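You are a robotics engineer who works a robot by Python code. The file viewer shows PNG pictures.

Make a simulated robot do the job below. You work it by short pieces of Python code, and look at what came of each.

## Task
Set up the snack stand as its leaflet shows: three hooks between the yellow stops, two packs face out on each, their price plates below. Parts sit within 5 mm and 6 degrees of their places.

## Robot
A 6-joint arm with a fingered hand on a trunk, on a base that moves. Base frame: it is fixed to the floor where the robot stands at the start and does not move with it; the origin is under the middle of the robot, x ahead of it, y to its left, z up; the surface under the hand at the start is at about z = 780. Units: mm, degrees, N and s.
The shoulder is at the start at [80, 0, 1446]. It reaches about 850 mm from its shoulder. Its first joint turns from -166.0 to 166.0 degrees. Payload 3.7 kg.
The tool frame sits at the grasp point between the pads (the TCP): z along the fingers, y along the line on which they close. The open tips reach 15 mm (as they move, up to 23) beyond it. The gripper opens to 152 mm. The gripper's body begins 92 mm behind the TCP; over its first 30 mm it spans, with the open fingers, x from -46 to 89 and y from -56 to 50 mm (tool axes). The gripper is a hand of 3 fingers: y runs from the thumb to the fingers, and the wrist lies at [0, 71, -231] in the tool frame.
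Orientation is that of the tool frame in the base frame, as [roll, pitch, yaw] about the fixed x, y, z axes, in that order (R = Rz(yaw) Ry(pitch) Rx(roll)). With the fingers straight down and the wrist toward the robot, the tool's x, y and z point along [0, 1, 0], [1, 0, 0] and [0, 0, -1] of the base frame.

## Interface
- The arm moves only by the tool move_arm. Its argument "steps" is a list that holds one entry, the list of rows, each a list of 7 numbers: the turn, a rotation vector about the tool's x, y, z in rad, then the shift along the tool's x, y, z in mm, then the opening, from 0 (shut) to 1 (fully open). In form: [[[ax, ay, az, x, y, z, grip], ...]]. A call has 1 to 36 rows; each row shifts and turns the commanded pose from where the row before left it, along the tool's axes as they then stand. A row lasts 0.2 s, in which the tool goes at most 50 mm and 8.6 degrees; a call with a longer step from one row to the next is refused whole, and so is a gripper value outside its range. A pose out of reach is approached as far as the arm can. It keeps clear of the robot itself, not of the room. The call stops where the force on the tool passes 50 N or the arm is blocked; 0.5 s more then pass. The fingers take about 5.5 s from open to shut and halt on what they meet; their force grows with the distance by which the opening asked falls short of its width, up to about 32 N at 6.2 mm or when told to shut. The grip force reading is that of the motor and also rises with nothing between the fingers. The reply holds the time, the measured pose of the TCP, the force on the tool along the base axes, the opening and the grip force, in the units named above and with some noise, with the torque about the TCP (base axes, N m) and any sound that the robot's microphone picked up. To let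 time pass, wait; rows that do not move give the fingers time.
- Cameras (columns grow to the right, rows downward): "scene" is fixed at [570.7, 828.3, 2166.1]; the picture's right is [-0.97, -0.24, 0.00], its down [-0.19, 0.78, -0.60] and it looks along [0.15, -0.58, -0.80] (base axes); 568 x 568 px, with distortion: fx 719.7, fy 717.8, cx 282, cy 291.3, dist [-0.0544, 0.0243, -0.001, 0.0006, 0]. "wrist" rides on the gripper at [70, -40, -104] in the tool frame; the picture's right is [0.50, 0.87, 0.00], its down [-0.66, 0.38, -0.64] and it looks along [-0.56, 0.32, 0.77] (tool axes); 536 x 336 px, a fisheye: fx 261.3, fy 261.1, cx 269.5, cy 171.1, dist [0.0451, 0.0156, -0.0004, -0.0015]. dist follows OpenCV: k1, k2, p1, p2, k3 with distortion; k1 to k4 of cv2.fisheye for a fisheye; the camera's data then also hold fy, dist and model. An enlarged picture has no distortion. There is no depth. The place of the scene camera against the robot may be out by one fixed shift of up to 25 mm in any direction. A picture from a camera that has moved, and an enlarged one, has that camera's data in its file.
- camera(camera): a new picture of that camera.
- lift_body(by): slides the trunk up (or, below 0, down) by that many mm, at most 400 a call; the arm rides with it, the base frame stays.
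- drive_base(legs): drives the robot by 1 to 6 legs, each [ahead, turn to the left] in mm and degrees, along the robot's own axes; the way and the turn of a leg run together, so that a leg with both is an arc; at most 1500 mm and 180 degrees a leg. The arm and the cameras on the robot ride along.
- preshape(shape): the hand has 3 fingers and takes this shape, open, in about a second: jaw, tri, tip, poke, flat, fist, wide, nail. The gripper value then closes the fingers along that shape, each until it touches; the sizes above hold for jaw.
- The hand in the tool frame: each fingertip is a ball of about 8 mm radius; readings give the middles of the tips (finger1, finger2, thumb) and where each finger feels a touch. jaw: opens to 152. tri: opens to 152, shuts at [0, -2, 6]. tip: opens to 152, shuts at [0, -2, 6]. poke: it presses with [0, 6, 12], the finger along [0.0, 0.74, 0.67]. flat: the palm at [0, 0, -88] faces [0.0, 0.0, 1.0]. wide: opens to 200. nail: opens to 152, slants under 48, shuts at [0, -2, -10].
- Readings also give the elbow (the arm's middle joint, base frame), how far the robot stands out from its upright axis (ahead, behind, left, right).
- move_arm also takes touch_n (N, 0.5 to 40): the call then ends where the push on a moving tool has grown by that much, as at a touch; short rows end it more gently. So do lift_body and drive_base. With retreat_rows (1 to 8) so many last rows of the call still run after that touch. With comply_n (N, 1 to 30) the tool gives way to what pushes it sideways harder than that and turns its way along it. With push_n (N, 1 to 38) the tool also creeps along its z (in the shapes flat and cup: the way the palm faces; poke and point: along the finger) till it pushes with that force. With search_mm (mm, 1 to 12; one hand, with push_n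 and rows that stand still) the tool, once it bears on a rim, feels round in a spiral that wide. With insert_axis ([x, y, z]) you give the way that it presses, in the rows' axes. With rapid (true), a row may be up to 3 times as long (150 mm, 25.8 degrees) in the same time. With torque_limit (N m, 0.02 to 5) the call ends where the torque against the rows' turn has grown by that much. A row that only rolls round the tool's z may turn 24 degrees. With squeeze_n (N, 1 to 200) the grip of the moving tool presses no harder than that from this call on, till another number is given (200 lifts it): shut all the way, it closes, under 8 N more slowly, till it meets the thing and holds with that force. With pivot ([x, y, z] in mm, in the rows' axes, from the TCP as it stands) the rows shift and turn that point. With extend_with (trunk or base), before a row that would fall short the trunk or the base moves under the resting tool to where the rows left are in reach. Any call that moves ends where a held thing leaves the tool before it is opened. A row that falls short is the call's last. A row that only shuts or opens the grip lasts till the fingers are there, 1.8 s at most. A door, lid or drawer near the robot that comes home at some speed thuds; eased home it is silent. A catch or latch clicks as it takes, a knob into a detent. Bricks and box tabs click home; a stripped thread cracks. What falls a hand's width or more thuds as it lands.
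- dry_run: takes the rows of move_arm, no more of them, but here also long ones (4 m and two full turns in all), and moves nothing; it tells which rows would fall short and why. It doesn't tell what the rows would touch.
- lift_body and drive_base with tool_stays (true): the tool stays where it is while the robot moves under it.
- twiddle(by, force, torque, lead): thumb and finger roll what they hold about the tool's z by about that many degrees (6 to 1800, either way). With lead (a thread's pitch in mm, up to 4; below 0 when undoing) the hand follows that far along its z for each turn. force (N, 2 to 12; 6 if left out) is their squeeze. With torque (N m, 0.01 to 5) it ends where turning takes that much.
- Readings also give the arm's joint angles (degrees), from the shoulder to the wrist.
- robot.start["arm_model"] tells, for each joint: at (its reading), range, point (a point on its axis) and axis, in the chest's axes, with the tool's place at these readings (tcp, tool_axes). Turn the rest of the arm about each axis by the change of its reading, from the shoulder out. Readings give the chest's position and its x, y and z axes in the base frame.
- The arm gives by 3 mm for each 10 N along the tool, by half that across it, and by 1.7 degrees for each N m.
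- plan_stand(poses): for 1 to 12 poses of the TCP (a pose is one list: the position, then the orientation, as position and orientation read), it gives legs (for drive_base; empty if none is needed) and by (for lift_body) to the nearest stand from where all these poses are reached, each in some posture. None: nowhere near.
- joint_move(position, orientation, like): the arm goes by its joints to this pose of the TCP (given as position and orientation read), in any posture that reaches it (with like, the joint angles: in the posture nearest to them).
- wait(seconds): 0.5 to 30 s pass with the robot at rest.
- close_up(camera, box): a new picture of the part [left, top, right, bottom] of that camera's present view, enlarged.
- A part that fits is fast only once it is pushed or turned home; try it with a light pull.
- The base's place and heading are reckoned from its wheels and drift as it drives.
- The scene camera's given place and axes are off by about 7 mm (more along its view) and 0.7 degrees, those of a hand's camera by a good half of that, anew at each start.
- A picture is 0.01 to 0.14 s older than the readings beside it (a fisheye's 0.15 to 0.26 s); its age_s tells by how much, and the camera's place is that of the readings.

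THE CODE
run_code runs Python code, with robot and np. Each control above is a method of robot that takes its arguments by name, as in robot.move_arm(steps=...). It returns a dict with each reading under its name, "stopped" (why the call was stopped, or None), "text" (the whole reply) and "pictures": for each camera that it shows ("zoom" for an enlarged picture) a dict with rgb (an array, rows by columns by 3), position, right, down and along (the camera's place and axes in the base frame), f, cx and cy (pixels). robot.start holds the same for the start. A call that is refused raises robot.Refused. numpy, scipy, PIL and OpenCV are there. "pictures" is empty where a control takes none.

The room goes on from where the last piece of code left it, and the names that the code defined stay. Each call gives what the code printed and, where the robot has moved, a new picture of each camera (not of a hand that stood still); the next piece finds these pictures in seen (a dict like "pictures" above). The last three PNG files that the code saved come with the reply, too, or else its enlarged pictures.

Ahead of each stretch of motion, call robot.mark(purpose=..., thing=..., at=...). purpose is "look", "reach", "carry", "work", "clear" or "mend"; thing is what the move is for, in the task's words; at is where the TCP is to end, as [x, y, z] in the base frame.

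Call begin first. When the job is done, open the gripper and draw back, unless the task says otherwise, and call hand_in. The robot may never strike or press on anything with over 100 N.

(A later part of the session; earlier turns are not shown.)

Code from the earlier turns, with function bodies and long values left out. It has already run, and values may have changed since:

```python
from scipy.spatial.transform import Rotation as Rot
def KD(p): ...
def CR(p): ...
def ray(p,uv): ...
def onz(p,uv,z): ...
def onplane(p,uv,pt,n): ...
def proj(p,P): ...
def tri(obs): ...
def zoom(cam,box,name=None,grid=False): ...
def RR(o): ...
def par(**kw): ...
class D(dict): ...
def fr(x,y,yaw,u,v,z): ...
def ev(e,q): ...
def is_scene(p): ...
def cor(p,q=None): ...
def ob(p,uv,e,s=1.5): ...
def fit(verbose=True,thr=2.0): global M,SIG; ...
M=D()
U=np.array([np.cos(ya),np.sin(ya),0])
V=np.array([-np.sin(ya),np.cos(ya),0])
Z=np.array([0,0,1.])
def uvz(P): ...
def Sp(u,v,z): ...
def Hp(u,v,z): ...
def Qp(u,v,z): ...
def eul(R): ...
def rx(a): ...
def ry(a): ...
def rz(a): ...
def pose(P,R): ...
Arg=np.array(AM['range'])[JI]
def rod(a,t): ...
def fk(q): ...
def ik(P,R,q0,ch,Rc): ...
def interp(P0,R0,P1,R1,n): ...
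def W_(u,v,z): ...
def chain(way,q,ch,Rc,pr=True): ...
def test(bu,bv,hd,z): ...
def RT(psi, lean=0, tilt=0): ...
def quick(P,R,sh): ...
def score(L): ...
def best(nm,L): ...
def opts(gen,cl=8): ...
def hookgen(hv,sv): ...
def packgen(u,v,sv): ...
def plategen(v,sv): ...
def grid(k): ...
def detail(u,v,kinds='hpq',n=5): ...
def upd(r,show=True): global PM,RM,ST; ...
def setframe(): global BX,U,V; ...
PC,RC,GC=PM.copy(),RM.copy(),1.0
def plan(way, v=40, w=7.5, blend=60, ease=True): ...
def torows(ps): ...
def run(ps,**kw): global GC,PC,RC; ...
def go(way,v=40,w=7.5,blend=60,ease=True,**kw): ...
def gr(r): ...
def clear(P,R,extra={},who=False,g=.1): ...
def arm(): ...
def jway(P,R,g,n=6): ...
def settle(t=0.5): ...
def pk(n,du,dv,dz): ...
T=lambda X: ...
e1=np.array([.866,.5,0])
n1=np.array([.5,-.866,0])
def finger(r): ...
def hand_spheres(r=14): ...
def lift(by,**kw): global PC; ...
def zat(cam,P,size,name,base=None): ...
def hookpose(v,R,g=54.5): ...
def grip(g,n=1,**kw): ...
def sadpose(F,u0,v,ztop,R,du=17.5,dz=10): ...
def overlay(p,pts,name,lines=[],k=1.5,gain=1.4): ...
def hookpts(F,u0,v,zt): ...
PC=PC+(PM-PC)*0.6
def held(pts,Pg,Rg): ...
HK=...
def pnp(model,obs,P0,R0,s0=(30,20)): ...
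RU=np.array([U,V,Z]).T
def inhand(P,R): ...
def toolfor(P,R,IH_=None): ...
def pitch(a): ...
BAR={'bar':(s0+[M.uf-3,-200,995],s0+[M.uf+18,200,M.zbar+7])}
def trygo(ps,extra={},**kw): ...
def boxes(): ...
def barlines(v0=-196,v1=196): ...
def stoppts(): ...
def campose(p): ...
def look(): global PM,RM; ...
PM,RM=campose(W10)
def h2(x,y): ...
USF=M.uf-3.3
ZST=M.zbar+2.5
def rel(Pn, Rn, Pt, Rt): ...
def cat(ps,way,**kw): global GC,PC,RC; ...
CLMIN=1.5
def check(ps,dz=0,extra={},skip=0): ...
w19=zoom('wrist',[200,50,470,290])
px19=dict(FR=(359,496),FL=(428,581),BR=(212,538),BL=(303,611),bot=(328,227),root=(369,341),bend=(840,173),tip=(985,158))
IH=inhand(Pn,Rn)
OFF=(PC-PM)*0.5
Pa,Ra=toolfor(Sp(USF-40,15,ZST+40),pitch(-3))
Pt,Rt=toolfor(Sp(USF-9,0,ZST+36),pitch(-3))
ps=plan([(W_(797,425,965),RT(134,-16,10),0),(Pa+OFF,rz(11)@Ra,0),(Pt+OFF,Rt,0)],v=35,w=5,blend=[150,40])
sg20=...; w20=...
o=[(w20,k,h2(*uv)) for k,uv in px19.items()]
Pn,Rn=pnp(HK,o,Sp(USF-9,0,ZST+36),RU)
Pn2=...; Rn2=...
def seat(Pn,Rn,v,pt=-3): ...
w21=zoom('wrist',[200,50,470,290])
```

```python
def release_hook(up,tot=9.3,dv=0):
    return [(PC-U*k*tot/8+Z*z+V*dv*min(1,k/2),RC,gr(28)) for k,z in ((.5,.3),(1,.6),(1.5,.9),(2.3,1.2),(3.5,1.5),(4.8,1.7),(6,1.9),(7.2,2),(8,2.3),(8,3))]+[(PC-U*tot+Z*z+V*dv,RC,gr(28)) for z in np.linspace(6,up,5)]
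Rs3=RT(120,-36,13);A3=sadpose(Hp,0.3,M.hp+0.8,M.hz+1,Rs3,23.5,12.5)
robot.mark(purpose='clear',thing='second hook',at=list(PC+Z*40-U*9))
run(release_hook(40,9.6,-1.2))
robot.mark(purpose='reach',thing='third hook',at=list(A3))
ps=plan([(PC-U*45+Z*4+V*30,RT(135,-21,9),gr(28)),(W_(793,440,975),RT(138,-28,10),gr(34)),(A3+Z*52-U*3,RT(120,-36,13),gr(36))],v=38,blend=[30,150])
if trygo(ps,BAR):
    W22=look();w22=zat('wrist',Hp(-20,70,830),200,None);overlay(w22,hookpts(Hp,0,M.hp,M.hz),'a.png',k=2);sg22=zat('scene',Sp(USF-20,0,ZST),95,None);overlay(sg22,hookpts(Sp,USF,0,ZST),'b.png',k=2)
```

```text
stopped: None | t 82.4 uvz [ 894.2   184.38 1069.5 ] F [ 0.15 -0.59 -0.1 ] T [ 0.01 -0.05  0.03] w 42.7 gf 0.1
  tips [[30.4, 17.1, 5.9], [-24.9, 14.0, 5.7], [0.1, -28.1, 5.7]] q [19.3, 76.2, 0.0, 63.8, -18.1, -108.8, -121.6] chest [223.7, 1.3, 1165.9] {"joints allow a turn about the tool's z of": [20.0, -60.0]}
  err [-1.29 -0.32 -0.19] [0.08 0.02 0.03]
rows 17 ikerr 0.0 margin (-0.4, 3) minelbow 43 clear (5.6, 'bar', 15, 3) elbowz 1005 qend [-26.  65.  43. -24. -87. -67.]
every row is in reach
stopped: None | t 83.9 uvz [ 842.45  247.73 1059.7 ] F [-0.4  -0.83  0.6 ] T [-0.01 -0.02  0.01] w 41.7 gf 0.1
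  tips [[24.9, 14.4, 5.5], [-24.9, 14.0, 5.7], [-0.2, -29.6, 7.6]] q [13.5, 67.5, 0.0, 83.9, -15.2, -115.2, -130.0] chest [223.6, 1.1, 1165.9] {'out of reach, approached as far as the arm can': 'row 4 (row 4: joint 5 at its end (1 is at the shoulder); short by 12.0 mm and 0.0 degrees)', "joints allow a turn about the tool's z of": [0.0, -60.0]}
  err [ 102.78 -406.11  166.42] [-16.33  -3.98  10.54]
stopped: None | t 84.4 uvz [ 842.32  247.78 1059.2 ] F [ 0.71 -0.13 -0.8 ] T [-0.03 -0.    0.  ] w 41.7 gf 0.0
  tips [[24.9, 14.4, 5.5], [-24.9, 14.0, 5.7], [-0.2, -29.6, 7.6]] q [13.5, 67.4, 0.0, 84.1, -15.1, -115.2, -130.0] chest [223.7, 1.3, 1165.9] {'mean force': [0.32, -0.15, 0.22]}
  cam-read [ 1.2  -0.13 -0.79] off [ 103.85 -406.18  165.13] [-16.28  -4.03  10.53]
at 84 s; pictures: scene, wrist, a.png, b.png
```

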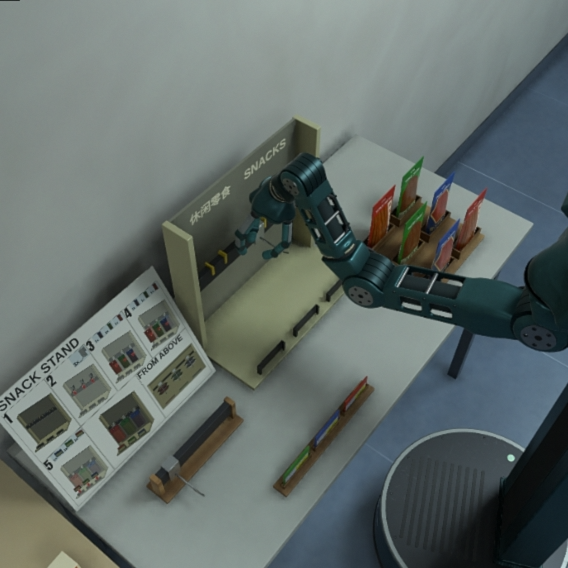

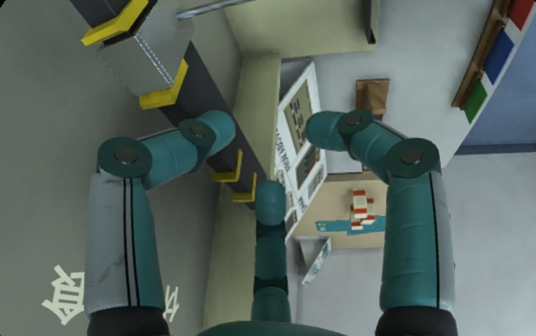

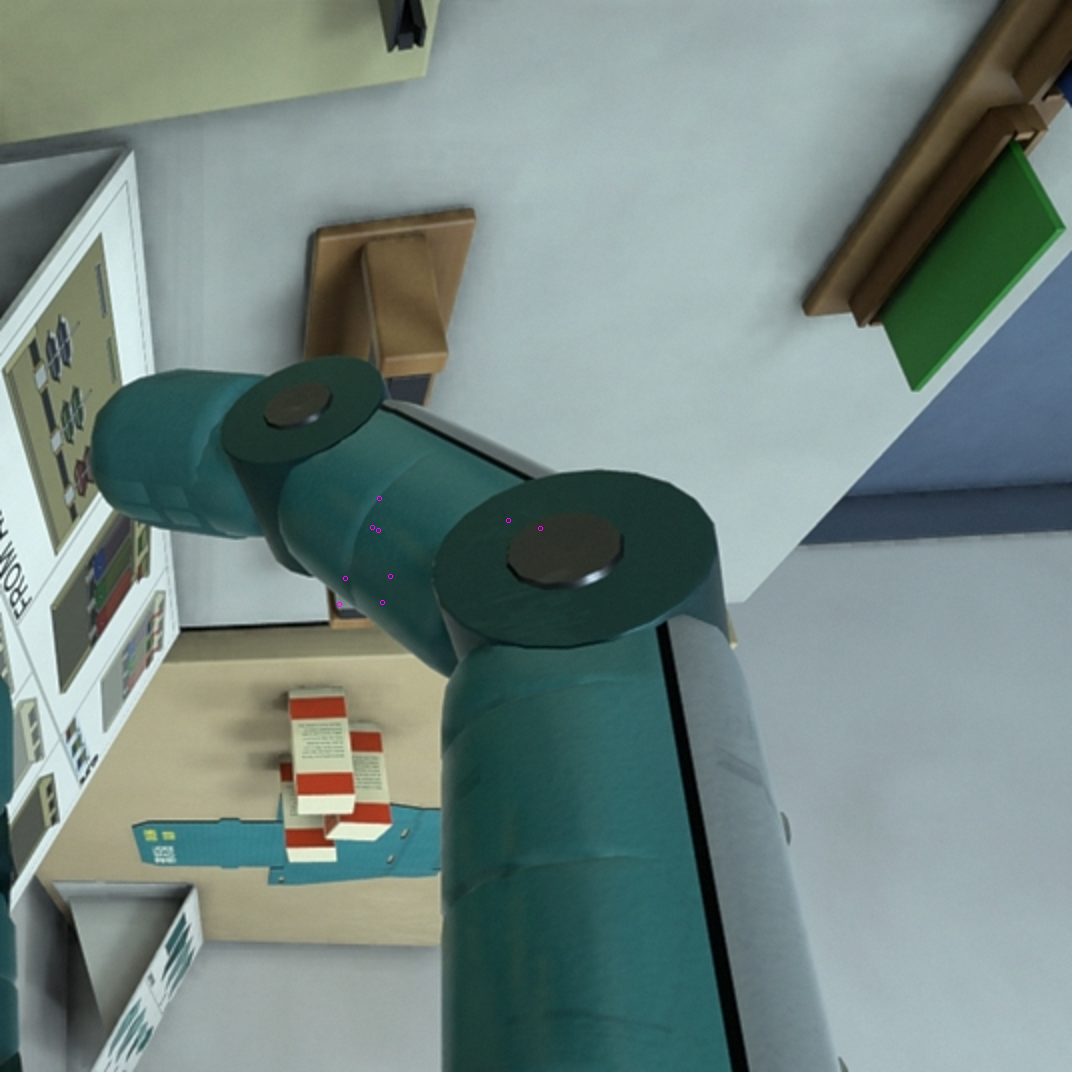

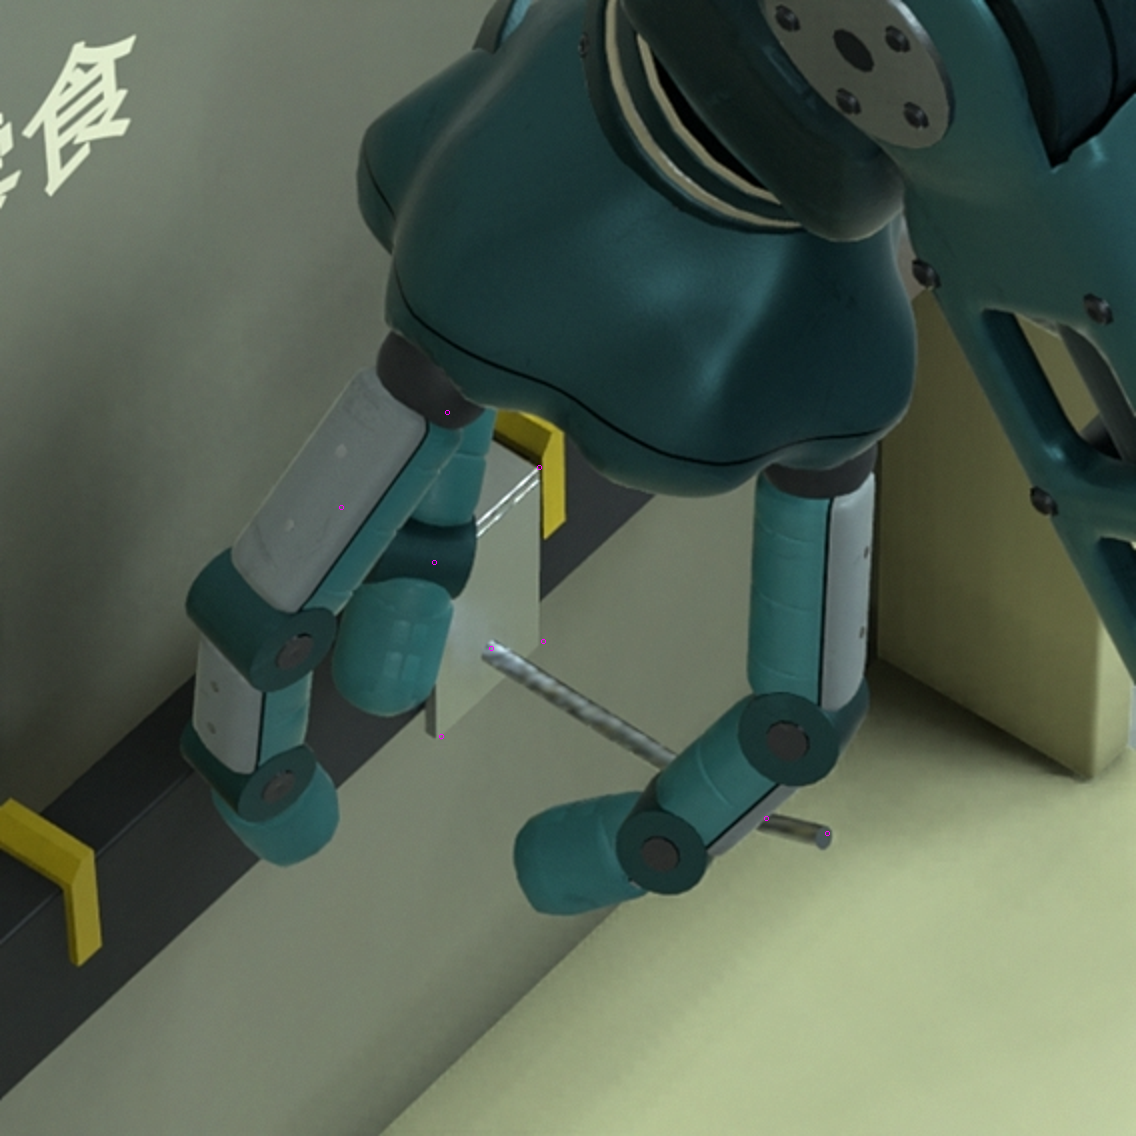

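```python
def run(ps,**kw):
    global PC,RC,GC
    r=upd(robot.move_arm(steps=[torows(ps)],**kw))
    PC,RC,GC=ps[-1][0].copy(),ps[-1][1].copy(),ps[-1][2]
    print('  err',uvz(PM-PC),uvz(np.degrees(Rot.from_matrix(RM@RC.T).as_rotvec())))
    r['bad']=bool(r['stopped']) or 'out of reach' in r['text']
    if r['bad']: PC,RC=PM.copy(),RM.copy();print(r['text'])
    return r
def check(ps,dz=0,extra={},skip=0):
    q,ch,Rc=arm();ch=ch+[0,0,dz]
    mm=(999,);me=0;cl=(999,);ez=9999;el=999
    for i,(P,R,g) in enumerate(ps):
        q,e,pts=ik(P,R,q,ch,Rc);me=max(me,e);cl=min(cl,clear(P,R,extra,True,g)+(i,));ez=min(ez,pts[2][2]);el=min(el,q[2])
        if i>=skip: mm=min(mm,(round(float(min((q-Arg[:,0]).min(),(Arg[:,1]-q).min())),1),i))
    print(f'rows {len(ps)} ikerr {me:.1f} margin {mm} minelbow {el:.0f} clear {cl} elbowz {ez:.0f} qend',q.round(0))
    return me<1 and mm[0]>0.6 and cl[0]>CLMIN
def trygo(ps,extra={},skip=0,**kw):
    ok=check(ps,extra=extra,skip=skip)
    t=robot.dry_run(steps=[torows(ps)])['text'].split('\n')[0];print(t)
    if ok and 'would fall short' not in t: return not run(ps,**kw)['bad']
    return False
print(robot.dry_run(steps=[[[0,0,0,0,0,0,gr(29)]]])['text']);print(PM+np.array(ST['fingertips'])@RM.T, ps[3][0],PM)
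PC,RC,GC=(PM+np.array(ST['position']))/2,RM.copy(),gr(29)
ps=plan([(W_(822,330,1005),RT(142,-24,8),gr(31)),(W_(790,450,955),RT(138,-28,10),gr(34)),(A3+Z*52-U*3,RT(120,-36,13),gr(36))],v=38,blend=150)
if trygo(ps,BAR,skip=1):
    W22=look();w22=zat('wrist',Hp(-20,70,830),200,None);overlay(w22,hookpts(Hp,0,M.hp,M.hz),'a.png',k=2);sg22=zat('scene',Sp(USF-20,0,ZST),95,None);overlay(sg22,hookpts(Sp,USF,0,ZST),'b.png',k=2)
```

```text
every row is in reach
fingertips at the last pose, as now bent (base frame): [[847.0, -100.0, 1046.0], [890.0, -84.0, 1065.0], [888.0, -132.0, 1048.0]]
[[ 846.57 -102.34 1045.98]
 [ 889.5   -85.3  1064.62]
 [ 887.42 -132.33 1047.34]] [ 872.81  -97.05 1054.76] [ 872.45 -108.1  1058.41]
rows 14 ikerr 0.0 margin (1.2, 1) minelbow 43 clear (2.6, 'bar', 15, 1) elbowz 997 qend [-26.  65.  43. -24. -87. -67.]
every row is in reach
stopped: None | t 87.7 uvz [740.2  656.79 895.6 ] F [ 0.41  0.07 -0.7 ] T [-0.04  0.01 -0.03] w 53.3 gf 0.0
  tips [[30.6, 18.4, 5.4], [-31.4, 18.2, 5.5], [-0.2, -35.5, 7.2]] q [-26.1, 66.4, 0.0, 41.0, -23.7, -86.2, -67.1] chest [223.8, 1.6, 1165.9] {"joints allow a turn about the tool's z of": [20.0, -90.0]}
  err [0.53 2.96 2.32] [-0.33  0.35  0.08]
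stopped: None | t 88.2 uvz [740.19 656.57 895.7 ] F [ 0.74 -0.44  0.3 ] T [ 0.    0.   -0.05] w 53.3 gf 0.0
  tips [[30.6, 18.4, 5.4], [-31.4, 18.2, 5.5], [-0.2, -35.5, 7.2]] q [-26.1, 66.3, 0.0, 41.1, -23.7, -86.3, -67.1] chest [223.8, 1.6, 1165.9] {'mean force': [-0.56, -0.08, -0.33]}
  cam-read [ 0.51 -1.51  0.25] off [1.03 1.22 2.67] [-0.13  0.3   0.04]
at 88 s; pictures: scene, wrist, a.png, b.png
```

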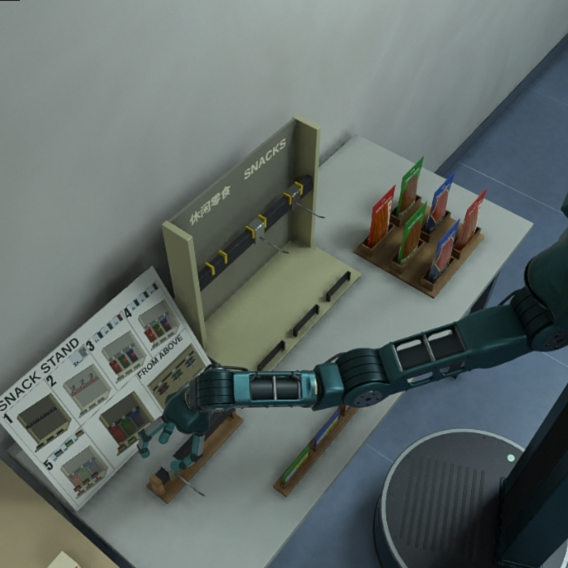

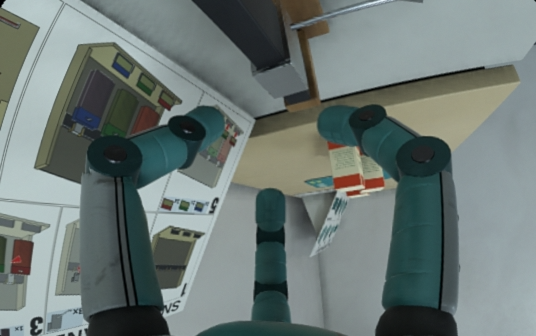

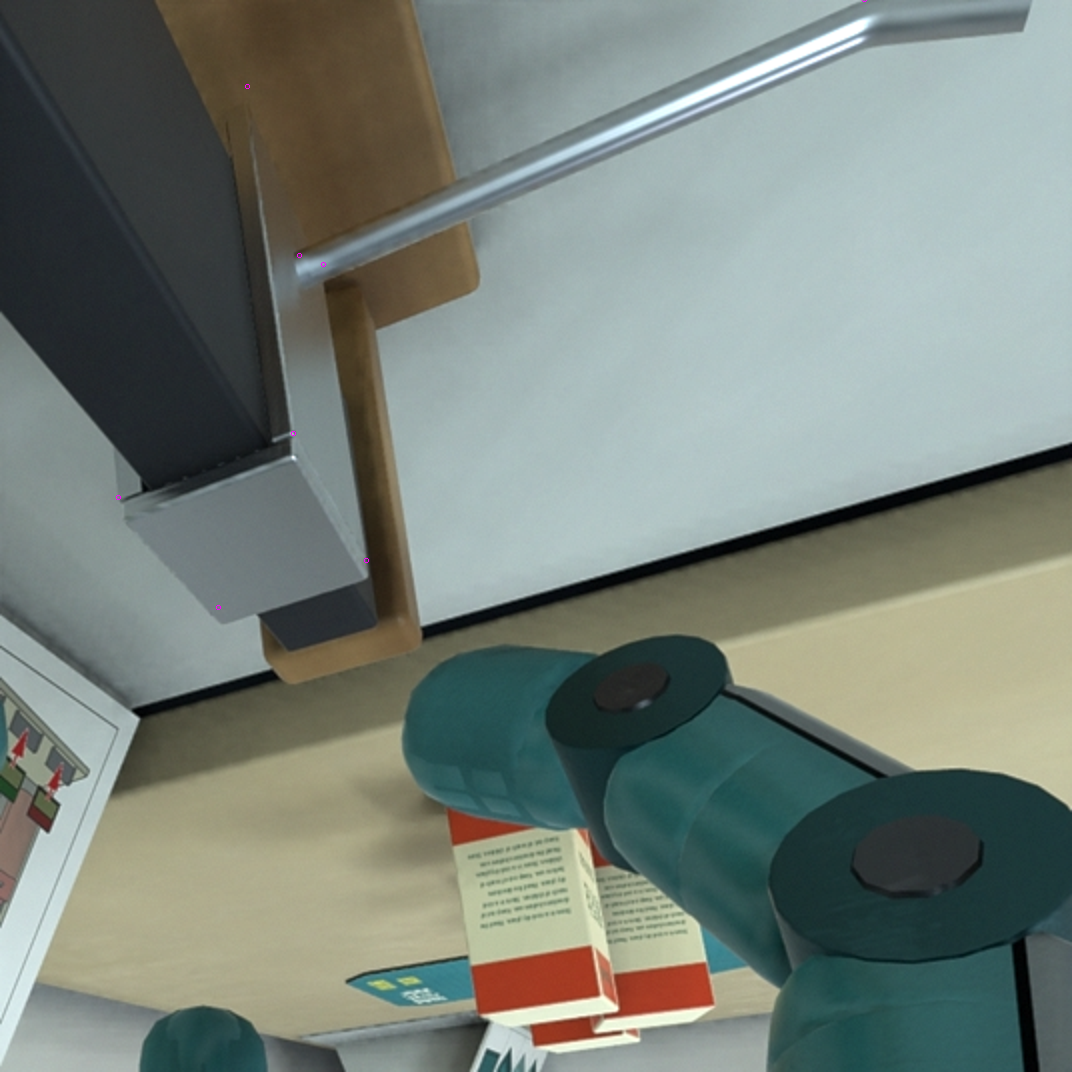

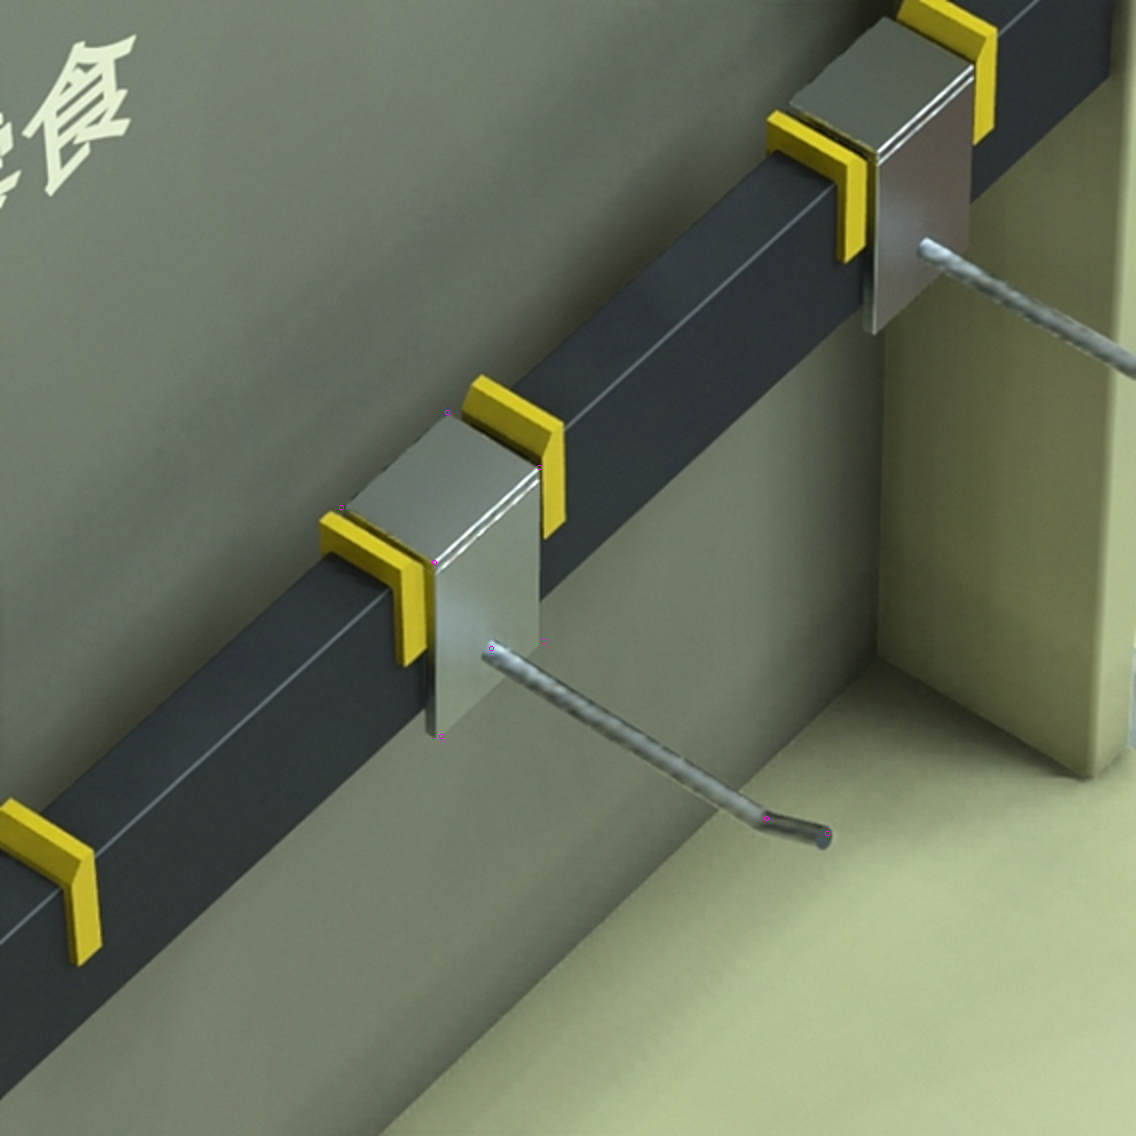

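```python
o=[(w22,k,h2(*uv)) for k,uv in dict(FR=(296,453),FL=(369,578),BR=(123,519),BL=(223,625),bot=(246,103),root=(297,270),bend=(868,25),tip=(1027,10)).items()]
Pn,Rn=pnp(HK,o,Hp(0,M.hp,M.hz),RU,(2,3));print(uvz(Hp(0,M.hp,M.hz)))
tgt=Pn+U*22.3-Z*10.5-Rs3@np.array([0,0,6.])
A3c=tgt+(PC-PM)*0.8
go([(A3c+Z*30,Rs3,gr(36)),(A3c,Rs3,gr(34))],v=18,blend=15)
W23=look();w23=zoom('wrist',[200,50,480,290]);overlay(w23,[Pn+Rn@np.array(v) for v in HK.values()],'a.png',k=2);print(uvz(PM-tgt))
```

```text
pnp [720.07 657.65 849.8 ] rot(u,v,z) [-0.63 -0.81 -0.64] res [ 1.5  0.5 -0.4 -1.2 -0.2 -0.1 -2.1 -1.1  0.1  1.2  0.4  0.6 -1.5  0.8  1.7 -1. ] sig [0.3  0.34 0.31 0.31 0.3  0.3 ]
[719.97 656.57 848.05]
rows 5 ikerr 0.0 margin (29.0, 0) minelbow 37 clear (23.1, 'table', 14, 4) elbowz 1042 qend [-26.  63.  37. -24. -79. -64.]
stopped: None | t 89.4 uvz [740.17 654.6  842.9 ] F [0.24 0.21 0.4 ] T [0.01 0.   0.01] w 51.4 gf 0.0
  tips [[30.1, 17.2, 6.2], [-30.2, 17.1, 5.7], [0.6, -35.2, 6.9]] q [-26.0, 63.9, 0.0, 35.1, -24.1, -78.5, -63.8] chest [223.8, 1.5, 1165.9] {"joints allow a turn about the tool's z of": [10.0, -90.0]}
  err [-0.28  1.45  1.01] [-0.2   0.3   0.12]
stopped: None | t 89.9 uvz [740.08 654.56 843.2 ] F [ 0.08 -0.18 -0.4 ] T [0.01 0.   0.  ] w 51.4 gf 0.0
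  tips [[30.1, 17.2, 6.2], [-30.2, 17.1, 5.7], [0.6, -35.2, 6.9]] q [-26.0, 63.8, 0.0, 35.2, -24.1, -78.6, -63.8] chest [223.8, 1.5, 1165.9] {'mean force': [0.01, -0.13, 0.18]}
  cam-read [-0.49  0.19 -0.  ] off [-0.86  1.6   1.31] [-0.16  0.16  0.17]
[-1.68  0.63 -0.83]
at 90 s; pictures: scene, wrist, a.png
```

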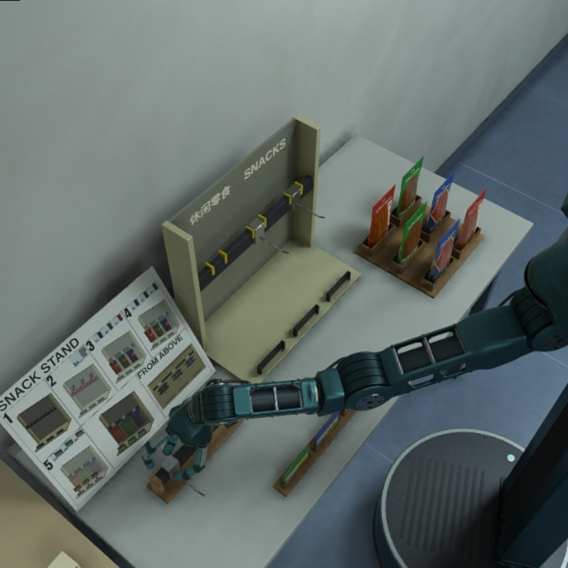

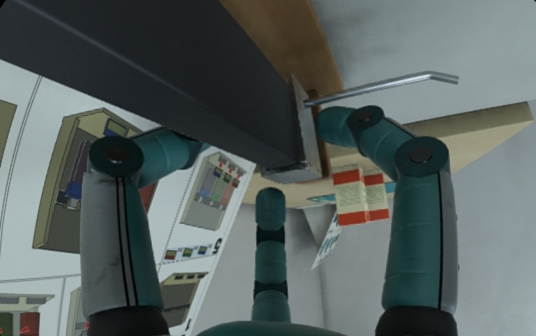

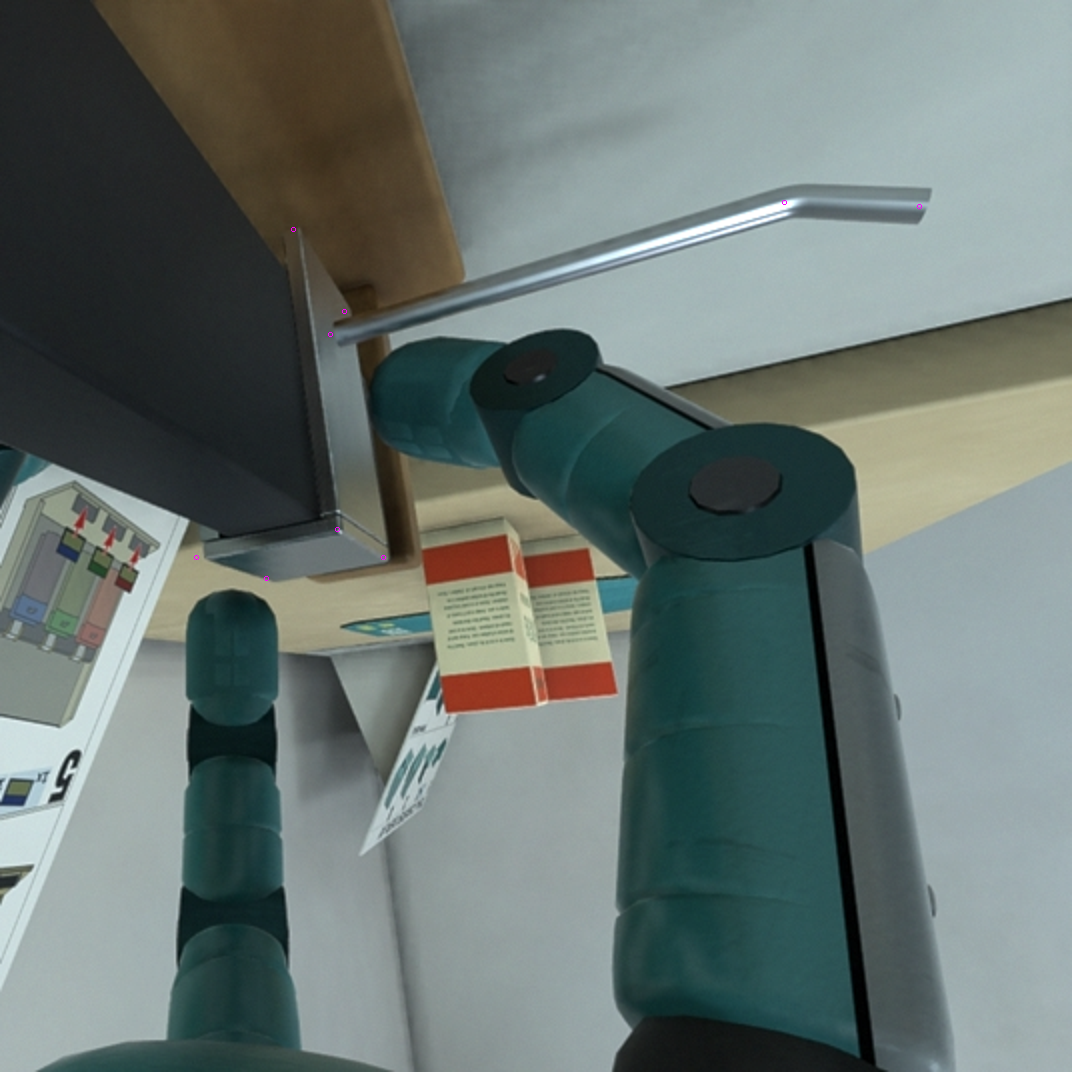

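```python
o=[(w23,k,h2(*uv)) for k,uv in dict(FR=(341,530),FL=(391,560),BR=(204,557),BL=(277,580),bot=(298,227),root=(336,335),bend=(793,201),tip=(925,205)).items()]
Pn,Rn=pnp(HK,o,Pn,RU,(2,3));e=uvz(PM+RM@[0,0,6]-Pn);print(e)
d=W_(*(np.array([24.5,0,-12.3])-e))
run([(PC+d,RC,gr(34)),(PC+d,RC,0),(PC+d,RC,0)],squeeze_n=22)
W24=look();w24=zoom('wrist',[200,50,480,290]);overlay(w24,[Pn+Rn@np.array(v) for v in HK.values()],'a.png',k=2)
print(uvz(PM+np.array(ST['fingertips'])@RM.T-Pn))
```

```text
pnp [719.25 658.28 849.86] rot(u,v,z) [-0.29 -0.88  0.01] res [ 1.1 -0.4 -0.7 -0.9 -0.4  0.1 -2.  -0.3  0.7  2.1  0.4  0.1 -1.1 -0.2  1.3 -0.4] sig [0.35 0.42 0.19 0.48 0.34 0.45]
[ 21.41  -0.01 -11.4 ]
stopped: None | t 92.8 uvz [743.4  655.45 841.8 ] F [-2.07 -0.24 -0.4 ] T [0.   0.04 0.03] w 9.3 gf 22.2
  tips [[27.8, 15.0, 4.3], [-6.9, 3.8, 5.5], [0.0, -4.7, 6.0]] q [-25.8, 64.8, 0.0, 32.9, -24.1, -77.3, -63.4] chest [223.8, 2.2, 1165.0] {'mean force': [-1.11, 0.94, 0.06], 'touch': [[23.6, 11.9, 5.7], None, None], "joints allow a turn about the tool's z of": [10.0, -90.0]}
  err [-0.14  2.29  0.8 ] [-0.2   0.3  -0.08]
stopped: None | t 93.3 uvz [743.4  655.45 841.8 ] F [-2.36 -1.35 -0.5 ] T [-0.01  0.02 -0.06] w 9.3 gf 22.1
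  tips [[27.8, 15.0, 4.3], [-6.9, 3.8, 5.5], [0.0, -4.7, 6.0]] q [-25.8, 64.8, 0.0, 32.9, -24.0, -77.3, -63.4] chest [223.8, 2.2, 1165.0] {'mean force': [-2.43, 1.0, 0.33], 'touch': [[22.6, 12.0, 6.2], None, None]}
  cam-read [-1.01 -1.87  0.79] off [-1.15  0.43  1.59] [-0.16  0.42  0.08]
[[ -6.81  -2.97 -18.07]
 [ 27.21   4.    -6.88]
 [ 27.01  -4.47 -13.83]]
at 93 s; pictures: scene, wrist, a.png
```

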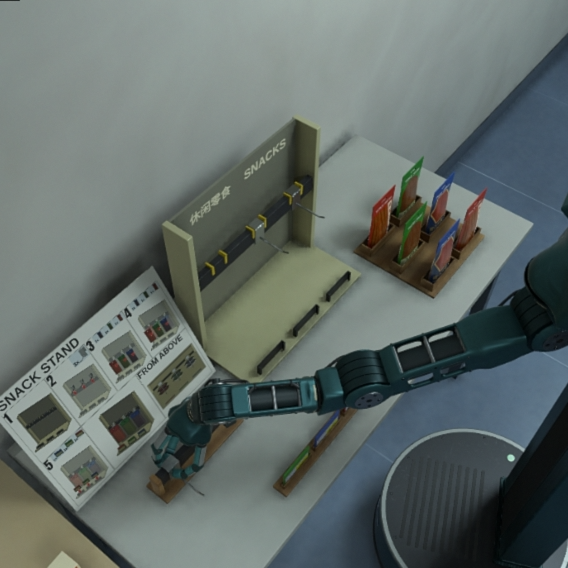

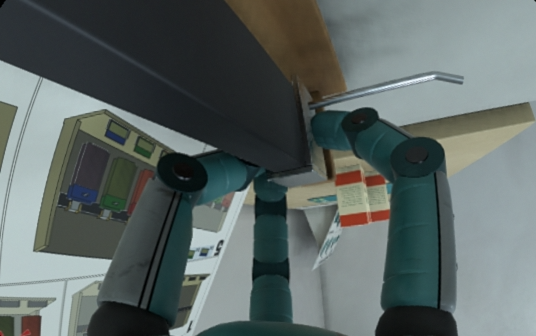

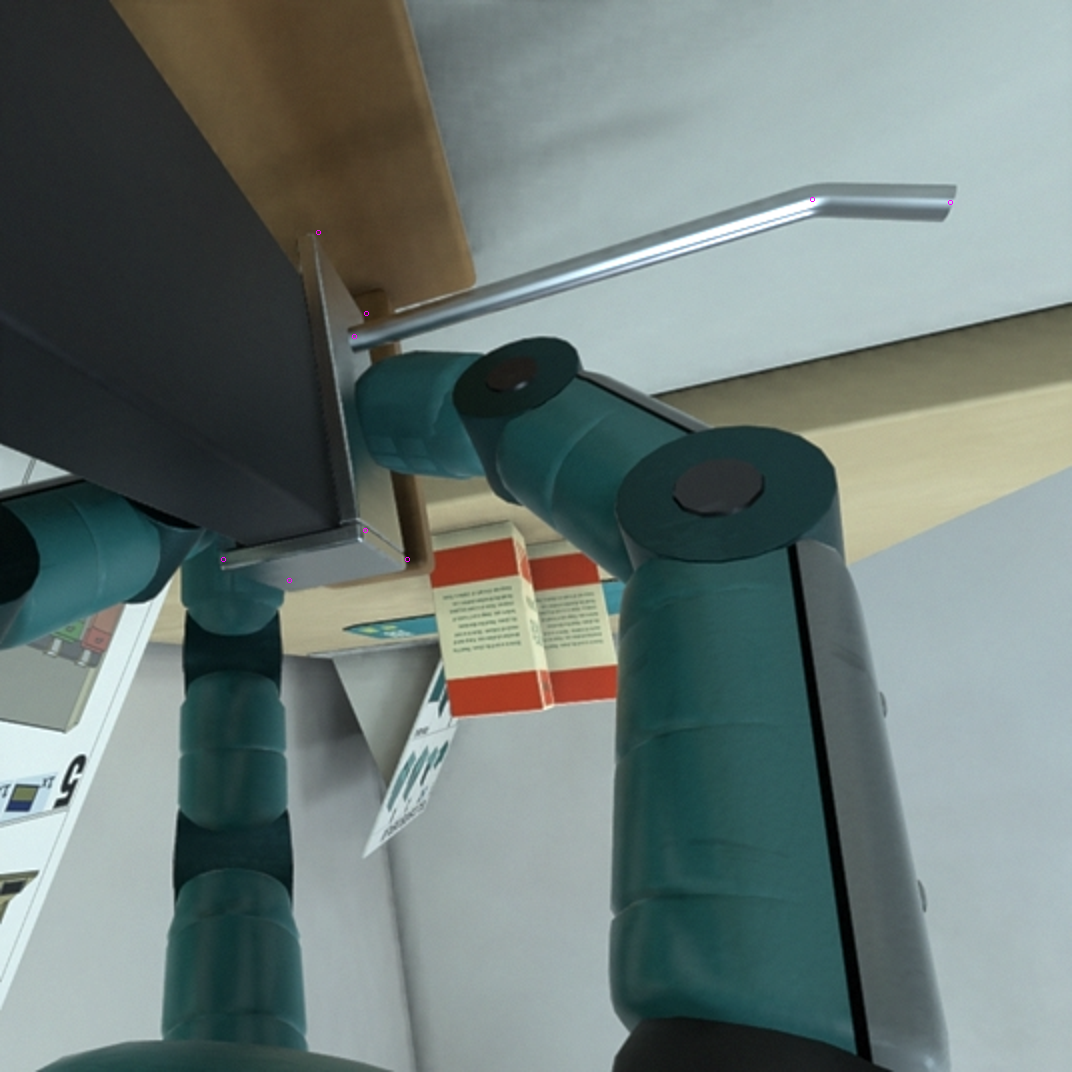

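```python
robot.mark(purpose='carry',thing='third hook',at=list(sadpose(Sp,USF,M.pit,ZST,Rs3,23,12)))
d=-U*1.6
r=run([(PC+d/2,RC,0),(PC+d,RC,0),(PC+d,RC,0),(PC+d,RC,0),(PC+d,RC,0)],squeeze_n=31)
IH=inhand(Pn,Rn)
if np.hypot(*r['fingertips'][0][:2])<31.3:
    go([(PC+U*0.3+Z*2,RC,0),(PC+U*0.3+Z*58,RC,0)],v=12,blend=2)
W25=look();w25=zoom('wrist',[200,50,480,290]);overlay(w25,[PM+RM@(IH[0]+IH[1]@np.array(v)) for v in HK.values()],'a.png',k=2);sg25=zat('scene',PM,95,'b.png')
```

```text
stopped: None | t 94.4 uvz [743.25 655.28 841.5 ] F [-1.72  1.21 -0.4 ] T [-0.03  0.11 -0.04] w 8.8 gf 30.2
  tips [[25.5, 14.5, 5.6], [-7.0, 4.0, 5.0], [0.0, -4.7, 6.0]] q [-25.8, 64.5, 0.0, 33.3, -24.0, -77.5, -63.5] chest [223.8, 2.2, 1165.0] {'mean force': [-1.91, 1.66, 0.11], 'touch': [[23.1, 11.6, 6.1], None, None], "joints allow a turn about the tool's z of": [10.0, -90.0]}
  err [1.31 2.12 0.5 ] [-0.12  0.34 -0.13]
rows 7 ikerr 0.0 margin (27.8, 6) minelbow 37 clear (34.9, 'table', 15, 0) elbowz 1043 qend [-26.  66.  43. -24. -87. -68.]
stopped: None | t 96.3 uvz [743.54 654.86 899.4 ] F [ 0.28 -0.64 -0.6 ] T [0.03 0.   0.  ] w 8.9 gf 30.3
  tips [[25.5, 14.5, 5.6], [-7.0, 4.0, 5.0], [0.0, -4.7, 6.0]] q [-25.9, 66.5, 0.0, 41.4, -23.6, -86.4, -67.4] chest [224.0, 2.0, 1165.0] {'touch': [[22.0, 12.2, 6.0], None, None], "joints allow a turn about the tool's z of": [10.0, -90.0]}
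  err [1.3 1.7 0.4] [ 0.02  0.08 -0.03]
stopped: None | t 96.8 uvz [743.29 655.19 899.3 ] F [-0.18 -0.08 -0.8 ] T [-0.02 -0.02 -0.01] w 9.0 gf 31.0
  tips [[25.5, 14.5, 5.6], [-7.0, 4.0, 5.0], [-0.4, -2.7, 5.0]] q [-25.9, 66.5, 0.0, 41.4, -23.6, -86.4, -67.4] chest [224.0, 1.9, 1165.0] {'mean force': [0.38, -0.12, -0.46], 'touch': [[22.4, 12.6, 5.6], None, None]}
  cam-read [-0.38 -1.28 -0.69] off [ 0.68  0.75 -0.38] [ 0.08  0.03 -0.02]
at 97 s; pictures: scene, wrist, a.png, b.png
```

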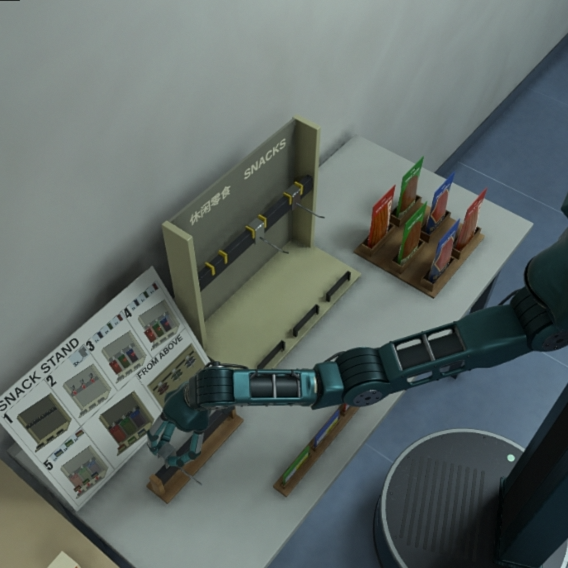

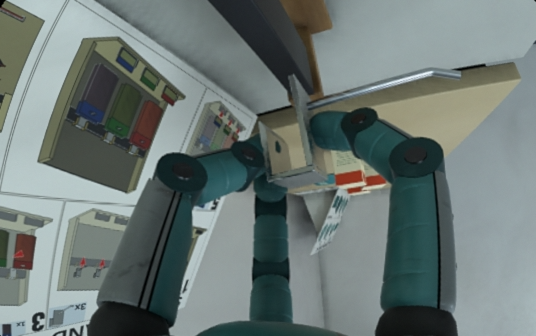

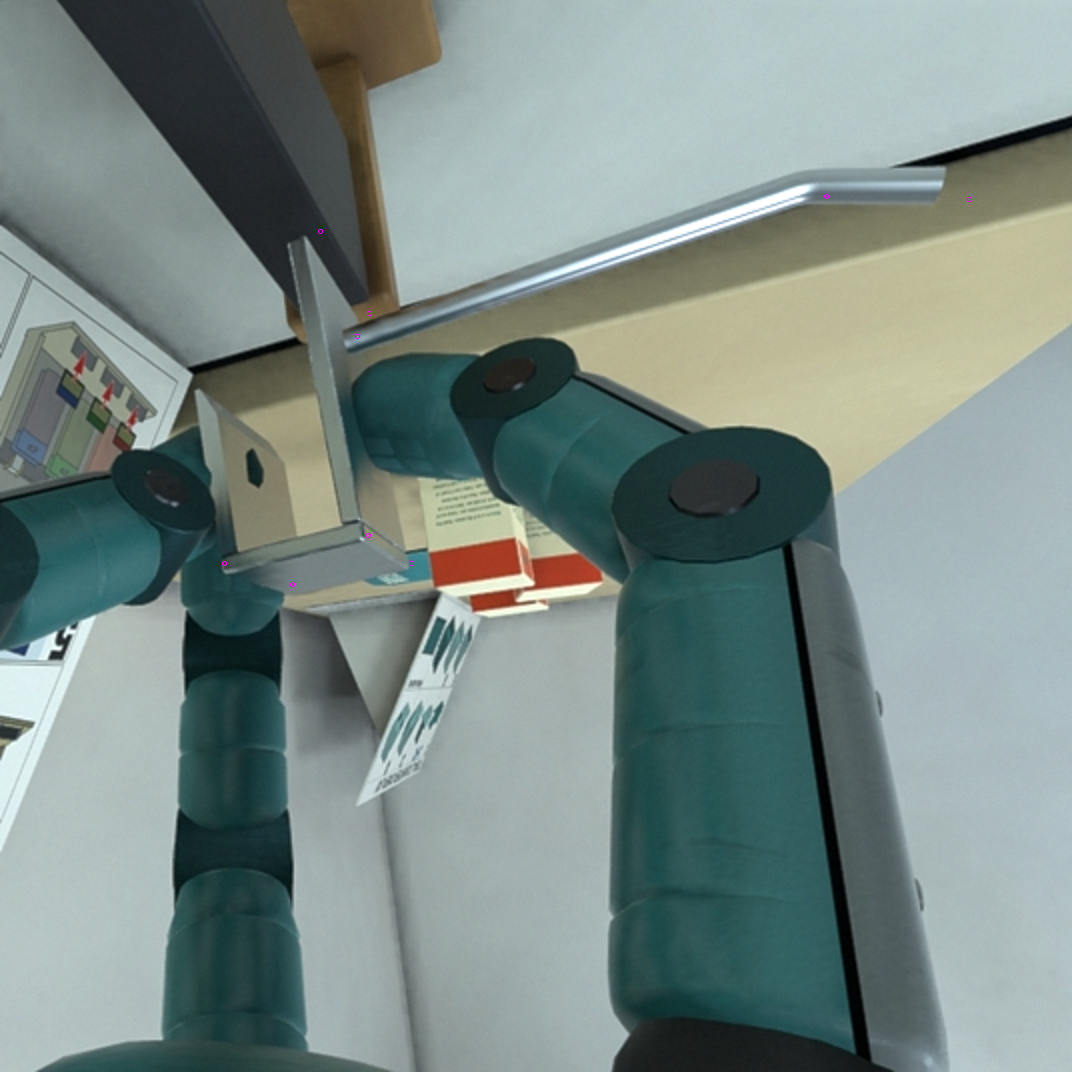

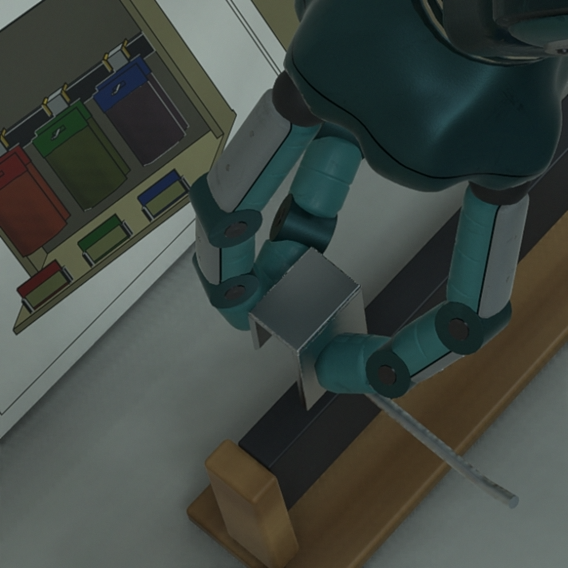

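```python
px25=dict(FR=(364,537),FL=(409,566),BR=(224,573),BL=(294,595),bot=(304,235),root=(345,339),bend=(808,186),tip=(941,185))
Pn,Rn=pnp(HK,[(w25,k,h2(*uv)) for k,uv in px25.items()],Pn+Z*58,RU);IH=inhand(Pn,Rn)
for uv in [(460,328),(388,374)]:
    X=RM.T@(onplane(cor(sg25),uv,PM-RM@n1*9,RM@n1)-PM);print(round(X@e1,1),round(X[2],1))
n3=np.array([1.,0,0])
for p,uv in [(w25,h2(166,488)),(W25,(183,171))]:
    X=RM.T@(onplane(cor(p),uv,PM+RM@n3*9.5,RM@n3)-PM);print('thumb',X)
def finger(r):
    k1=np.array([np.interp(r,[5,20,30,84],[44,53,57.5,70]),np.interp(r,[5,20,30,84],[-39,-40,-41,-48])]);k2=np.array([np.interp(r,[5,20,30,84],[26,39,46,82]),np.interp(r,[5,30,84],[-7,-8,-15])])
    return np.array([r,6.]),k2,k1,np.array([33,-88.])
print(clear(*toolfor(Sp(USF,M.pit,ZST),pitch(-4)),who=True,g=-.04))
OFF=(PC-PM)*0.5
Pa,Ra=toolfor(Sp(USF-42,M.pit+2,ZST+44),pitch(-3));Pt,Rt=toolfor(Sp(USF-9,M.pit,ZST+38),pitch(-4))
ps=plan([(W_(785,460,985),RT(132,-33,11),0),(Pa+OFF,rz(9)@Ra,0),(Pt+OFF,Rt,0)],v=35,w=5,blend=[150,30])
if trygo(ps,BAR):
    W26=look();w26=zoom('wrist',[200,50,480,290]);overlay(w26,[PM+RM@(IH[0]+IH[1]@np.array(v)) for v in HK.values()]+[Sp(M.uf-M.sfu,M.pit+s,M.zbar-M.sb) for s in(-M.so,-M.si,M.si,M.so)],'a.png',barlines(70),k=2);sg26=zat('scene',Sp(USF-20,M.pit,ZST),95,'b.png')
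```

```text
pnp [719.16 656.25 907.27] rot(u,v,z) [ 0.   -3.77 -0.35] res [ 1.4  0.2  0.  -0.2 -0.7 -0.3 -2.1 -1.2  0.9  1.1  0.4  1.1 -2.  -0.   1.6 -0.7] sig [0.36 0.45 0.19 0.48 0.34 0.44]
57.6 -41.7
46.8 -8.3
thumb [  9.5  -17.39 -13.12]
thumb [  9.5  -40.21 -38.1 ]
(1.3, 'back', 17)
rows 15 ikerr 0.0 margin (2.6, 10) minelbow 48 clear (7.9, 'bar', 15, 11) elbowz 1008 qend [  13.   75.   62.   -6. -106. -106.]
every row is in reach
stopped: None | t 100.0 uvz [ 895.9   312.51 1068.8 ] F [ 0.35 -0.06 -0.6 ] T [-0.04 -0.02 -0.03] w 9.0 gf 22.3
  tips [[25.5, 14.5, 5.6], [-7.0, 4.0, 5.0], [-0.3, -3.8, 5.0]] q [12.6, 74.8, 0.0, 62.0, -5.8, -105.2, -106.1] chest [224.2, 1.7, 1165.0] {'touch': [[22.4, 12.5, 5.1], None, None], "joints allow a turn about the tool's z of": [40.0, -70.0]}
  err [ 0.95 -0.62  0.44] [ 0.01 -0.04 -0.11]
stopped: None | t 100.5 uvz [ 895.64  312.62 1068.9 ] F [ 0.7  -0.35 -0.4 ] T [-0.02  0.01  0.  ] w 9.0 gf 21.8
  tips [[25.5, 14.5, 5.6], [-7.0, 4.0, 5.0], [-0.3, -3.8, 5.0]] q [12.6, 74.7, 0.0, 62.2, -5.9, -105.3, -106.1] chest [224.1, 1.7, 1165.0] {'mean force': [0.35, -0.25, -0.49], 'touch': [[22.5, 12.2, 5.2], None, None]}
  cam-read [ 0.26  0.88 -0.65] off [ 0.94  0.36 -0.11] [ 0.04 -0.22 -0.09]
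at 101 s; pictures: scene, wrist, a.png, b.png
```

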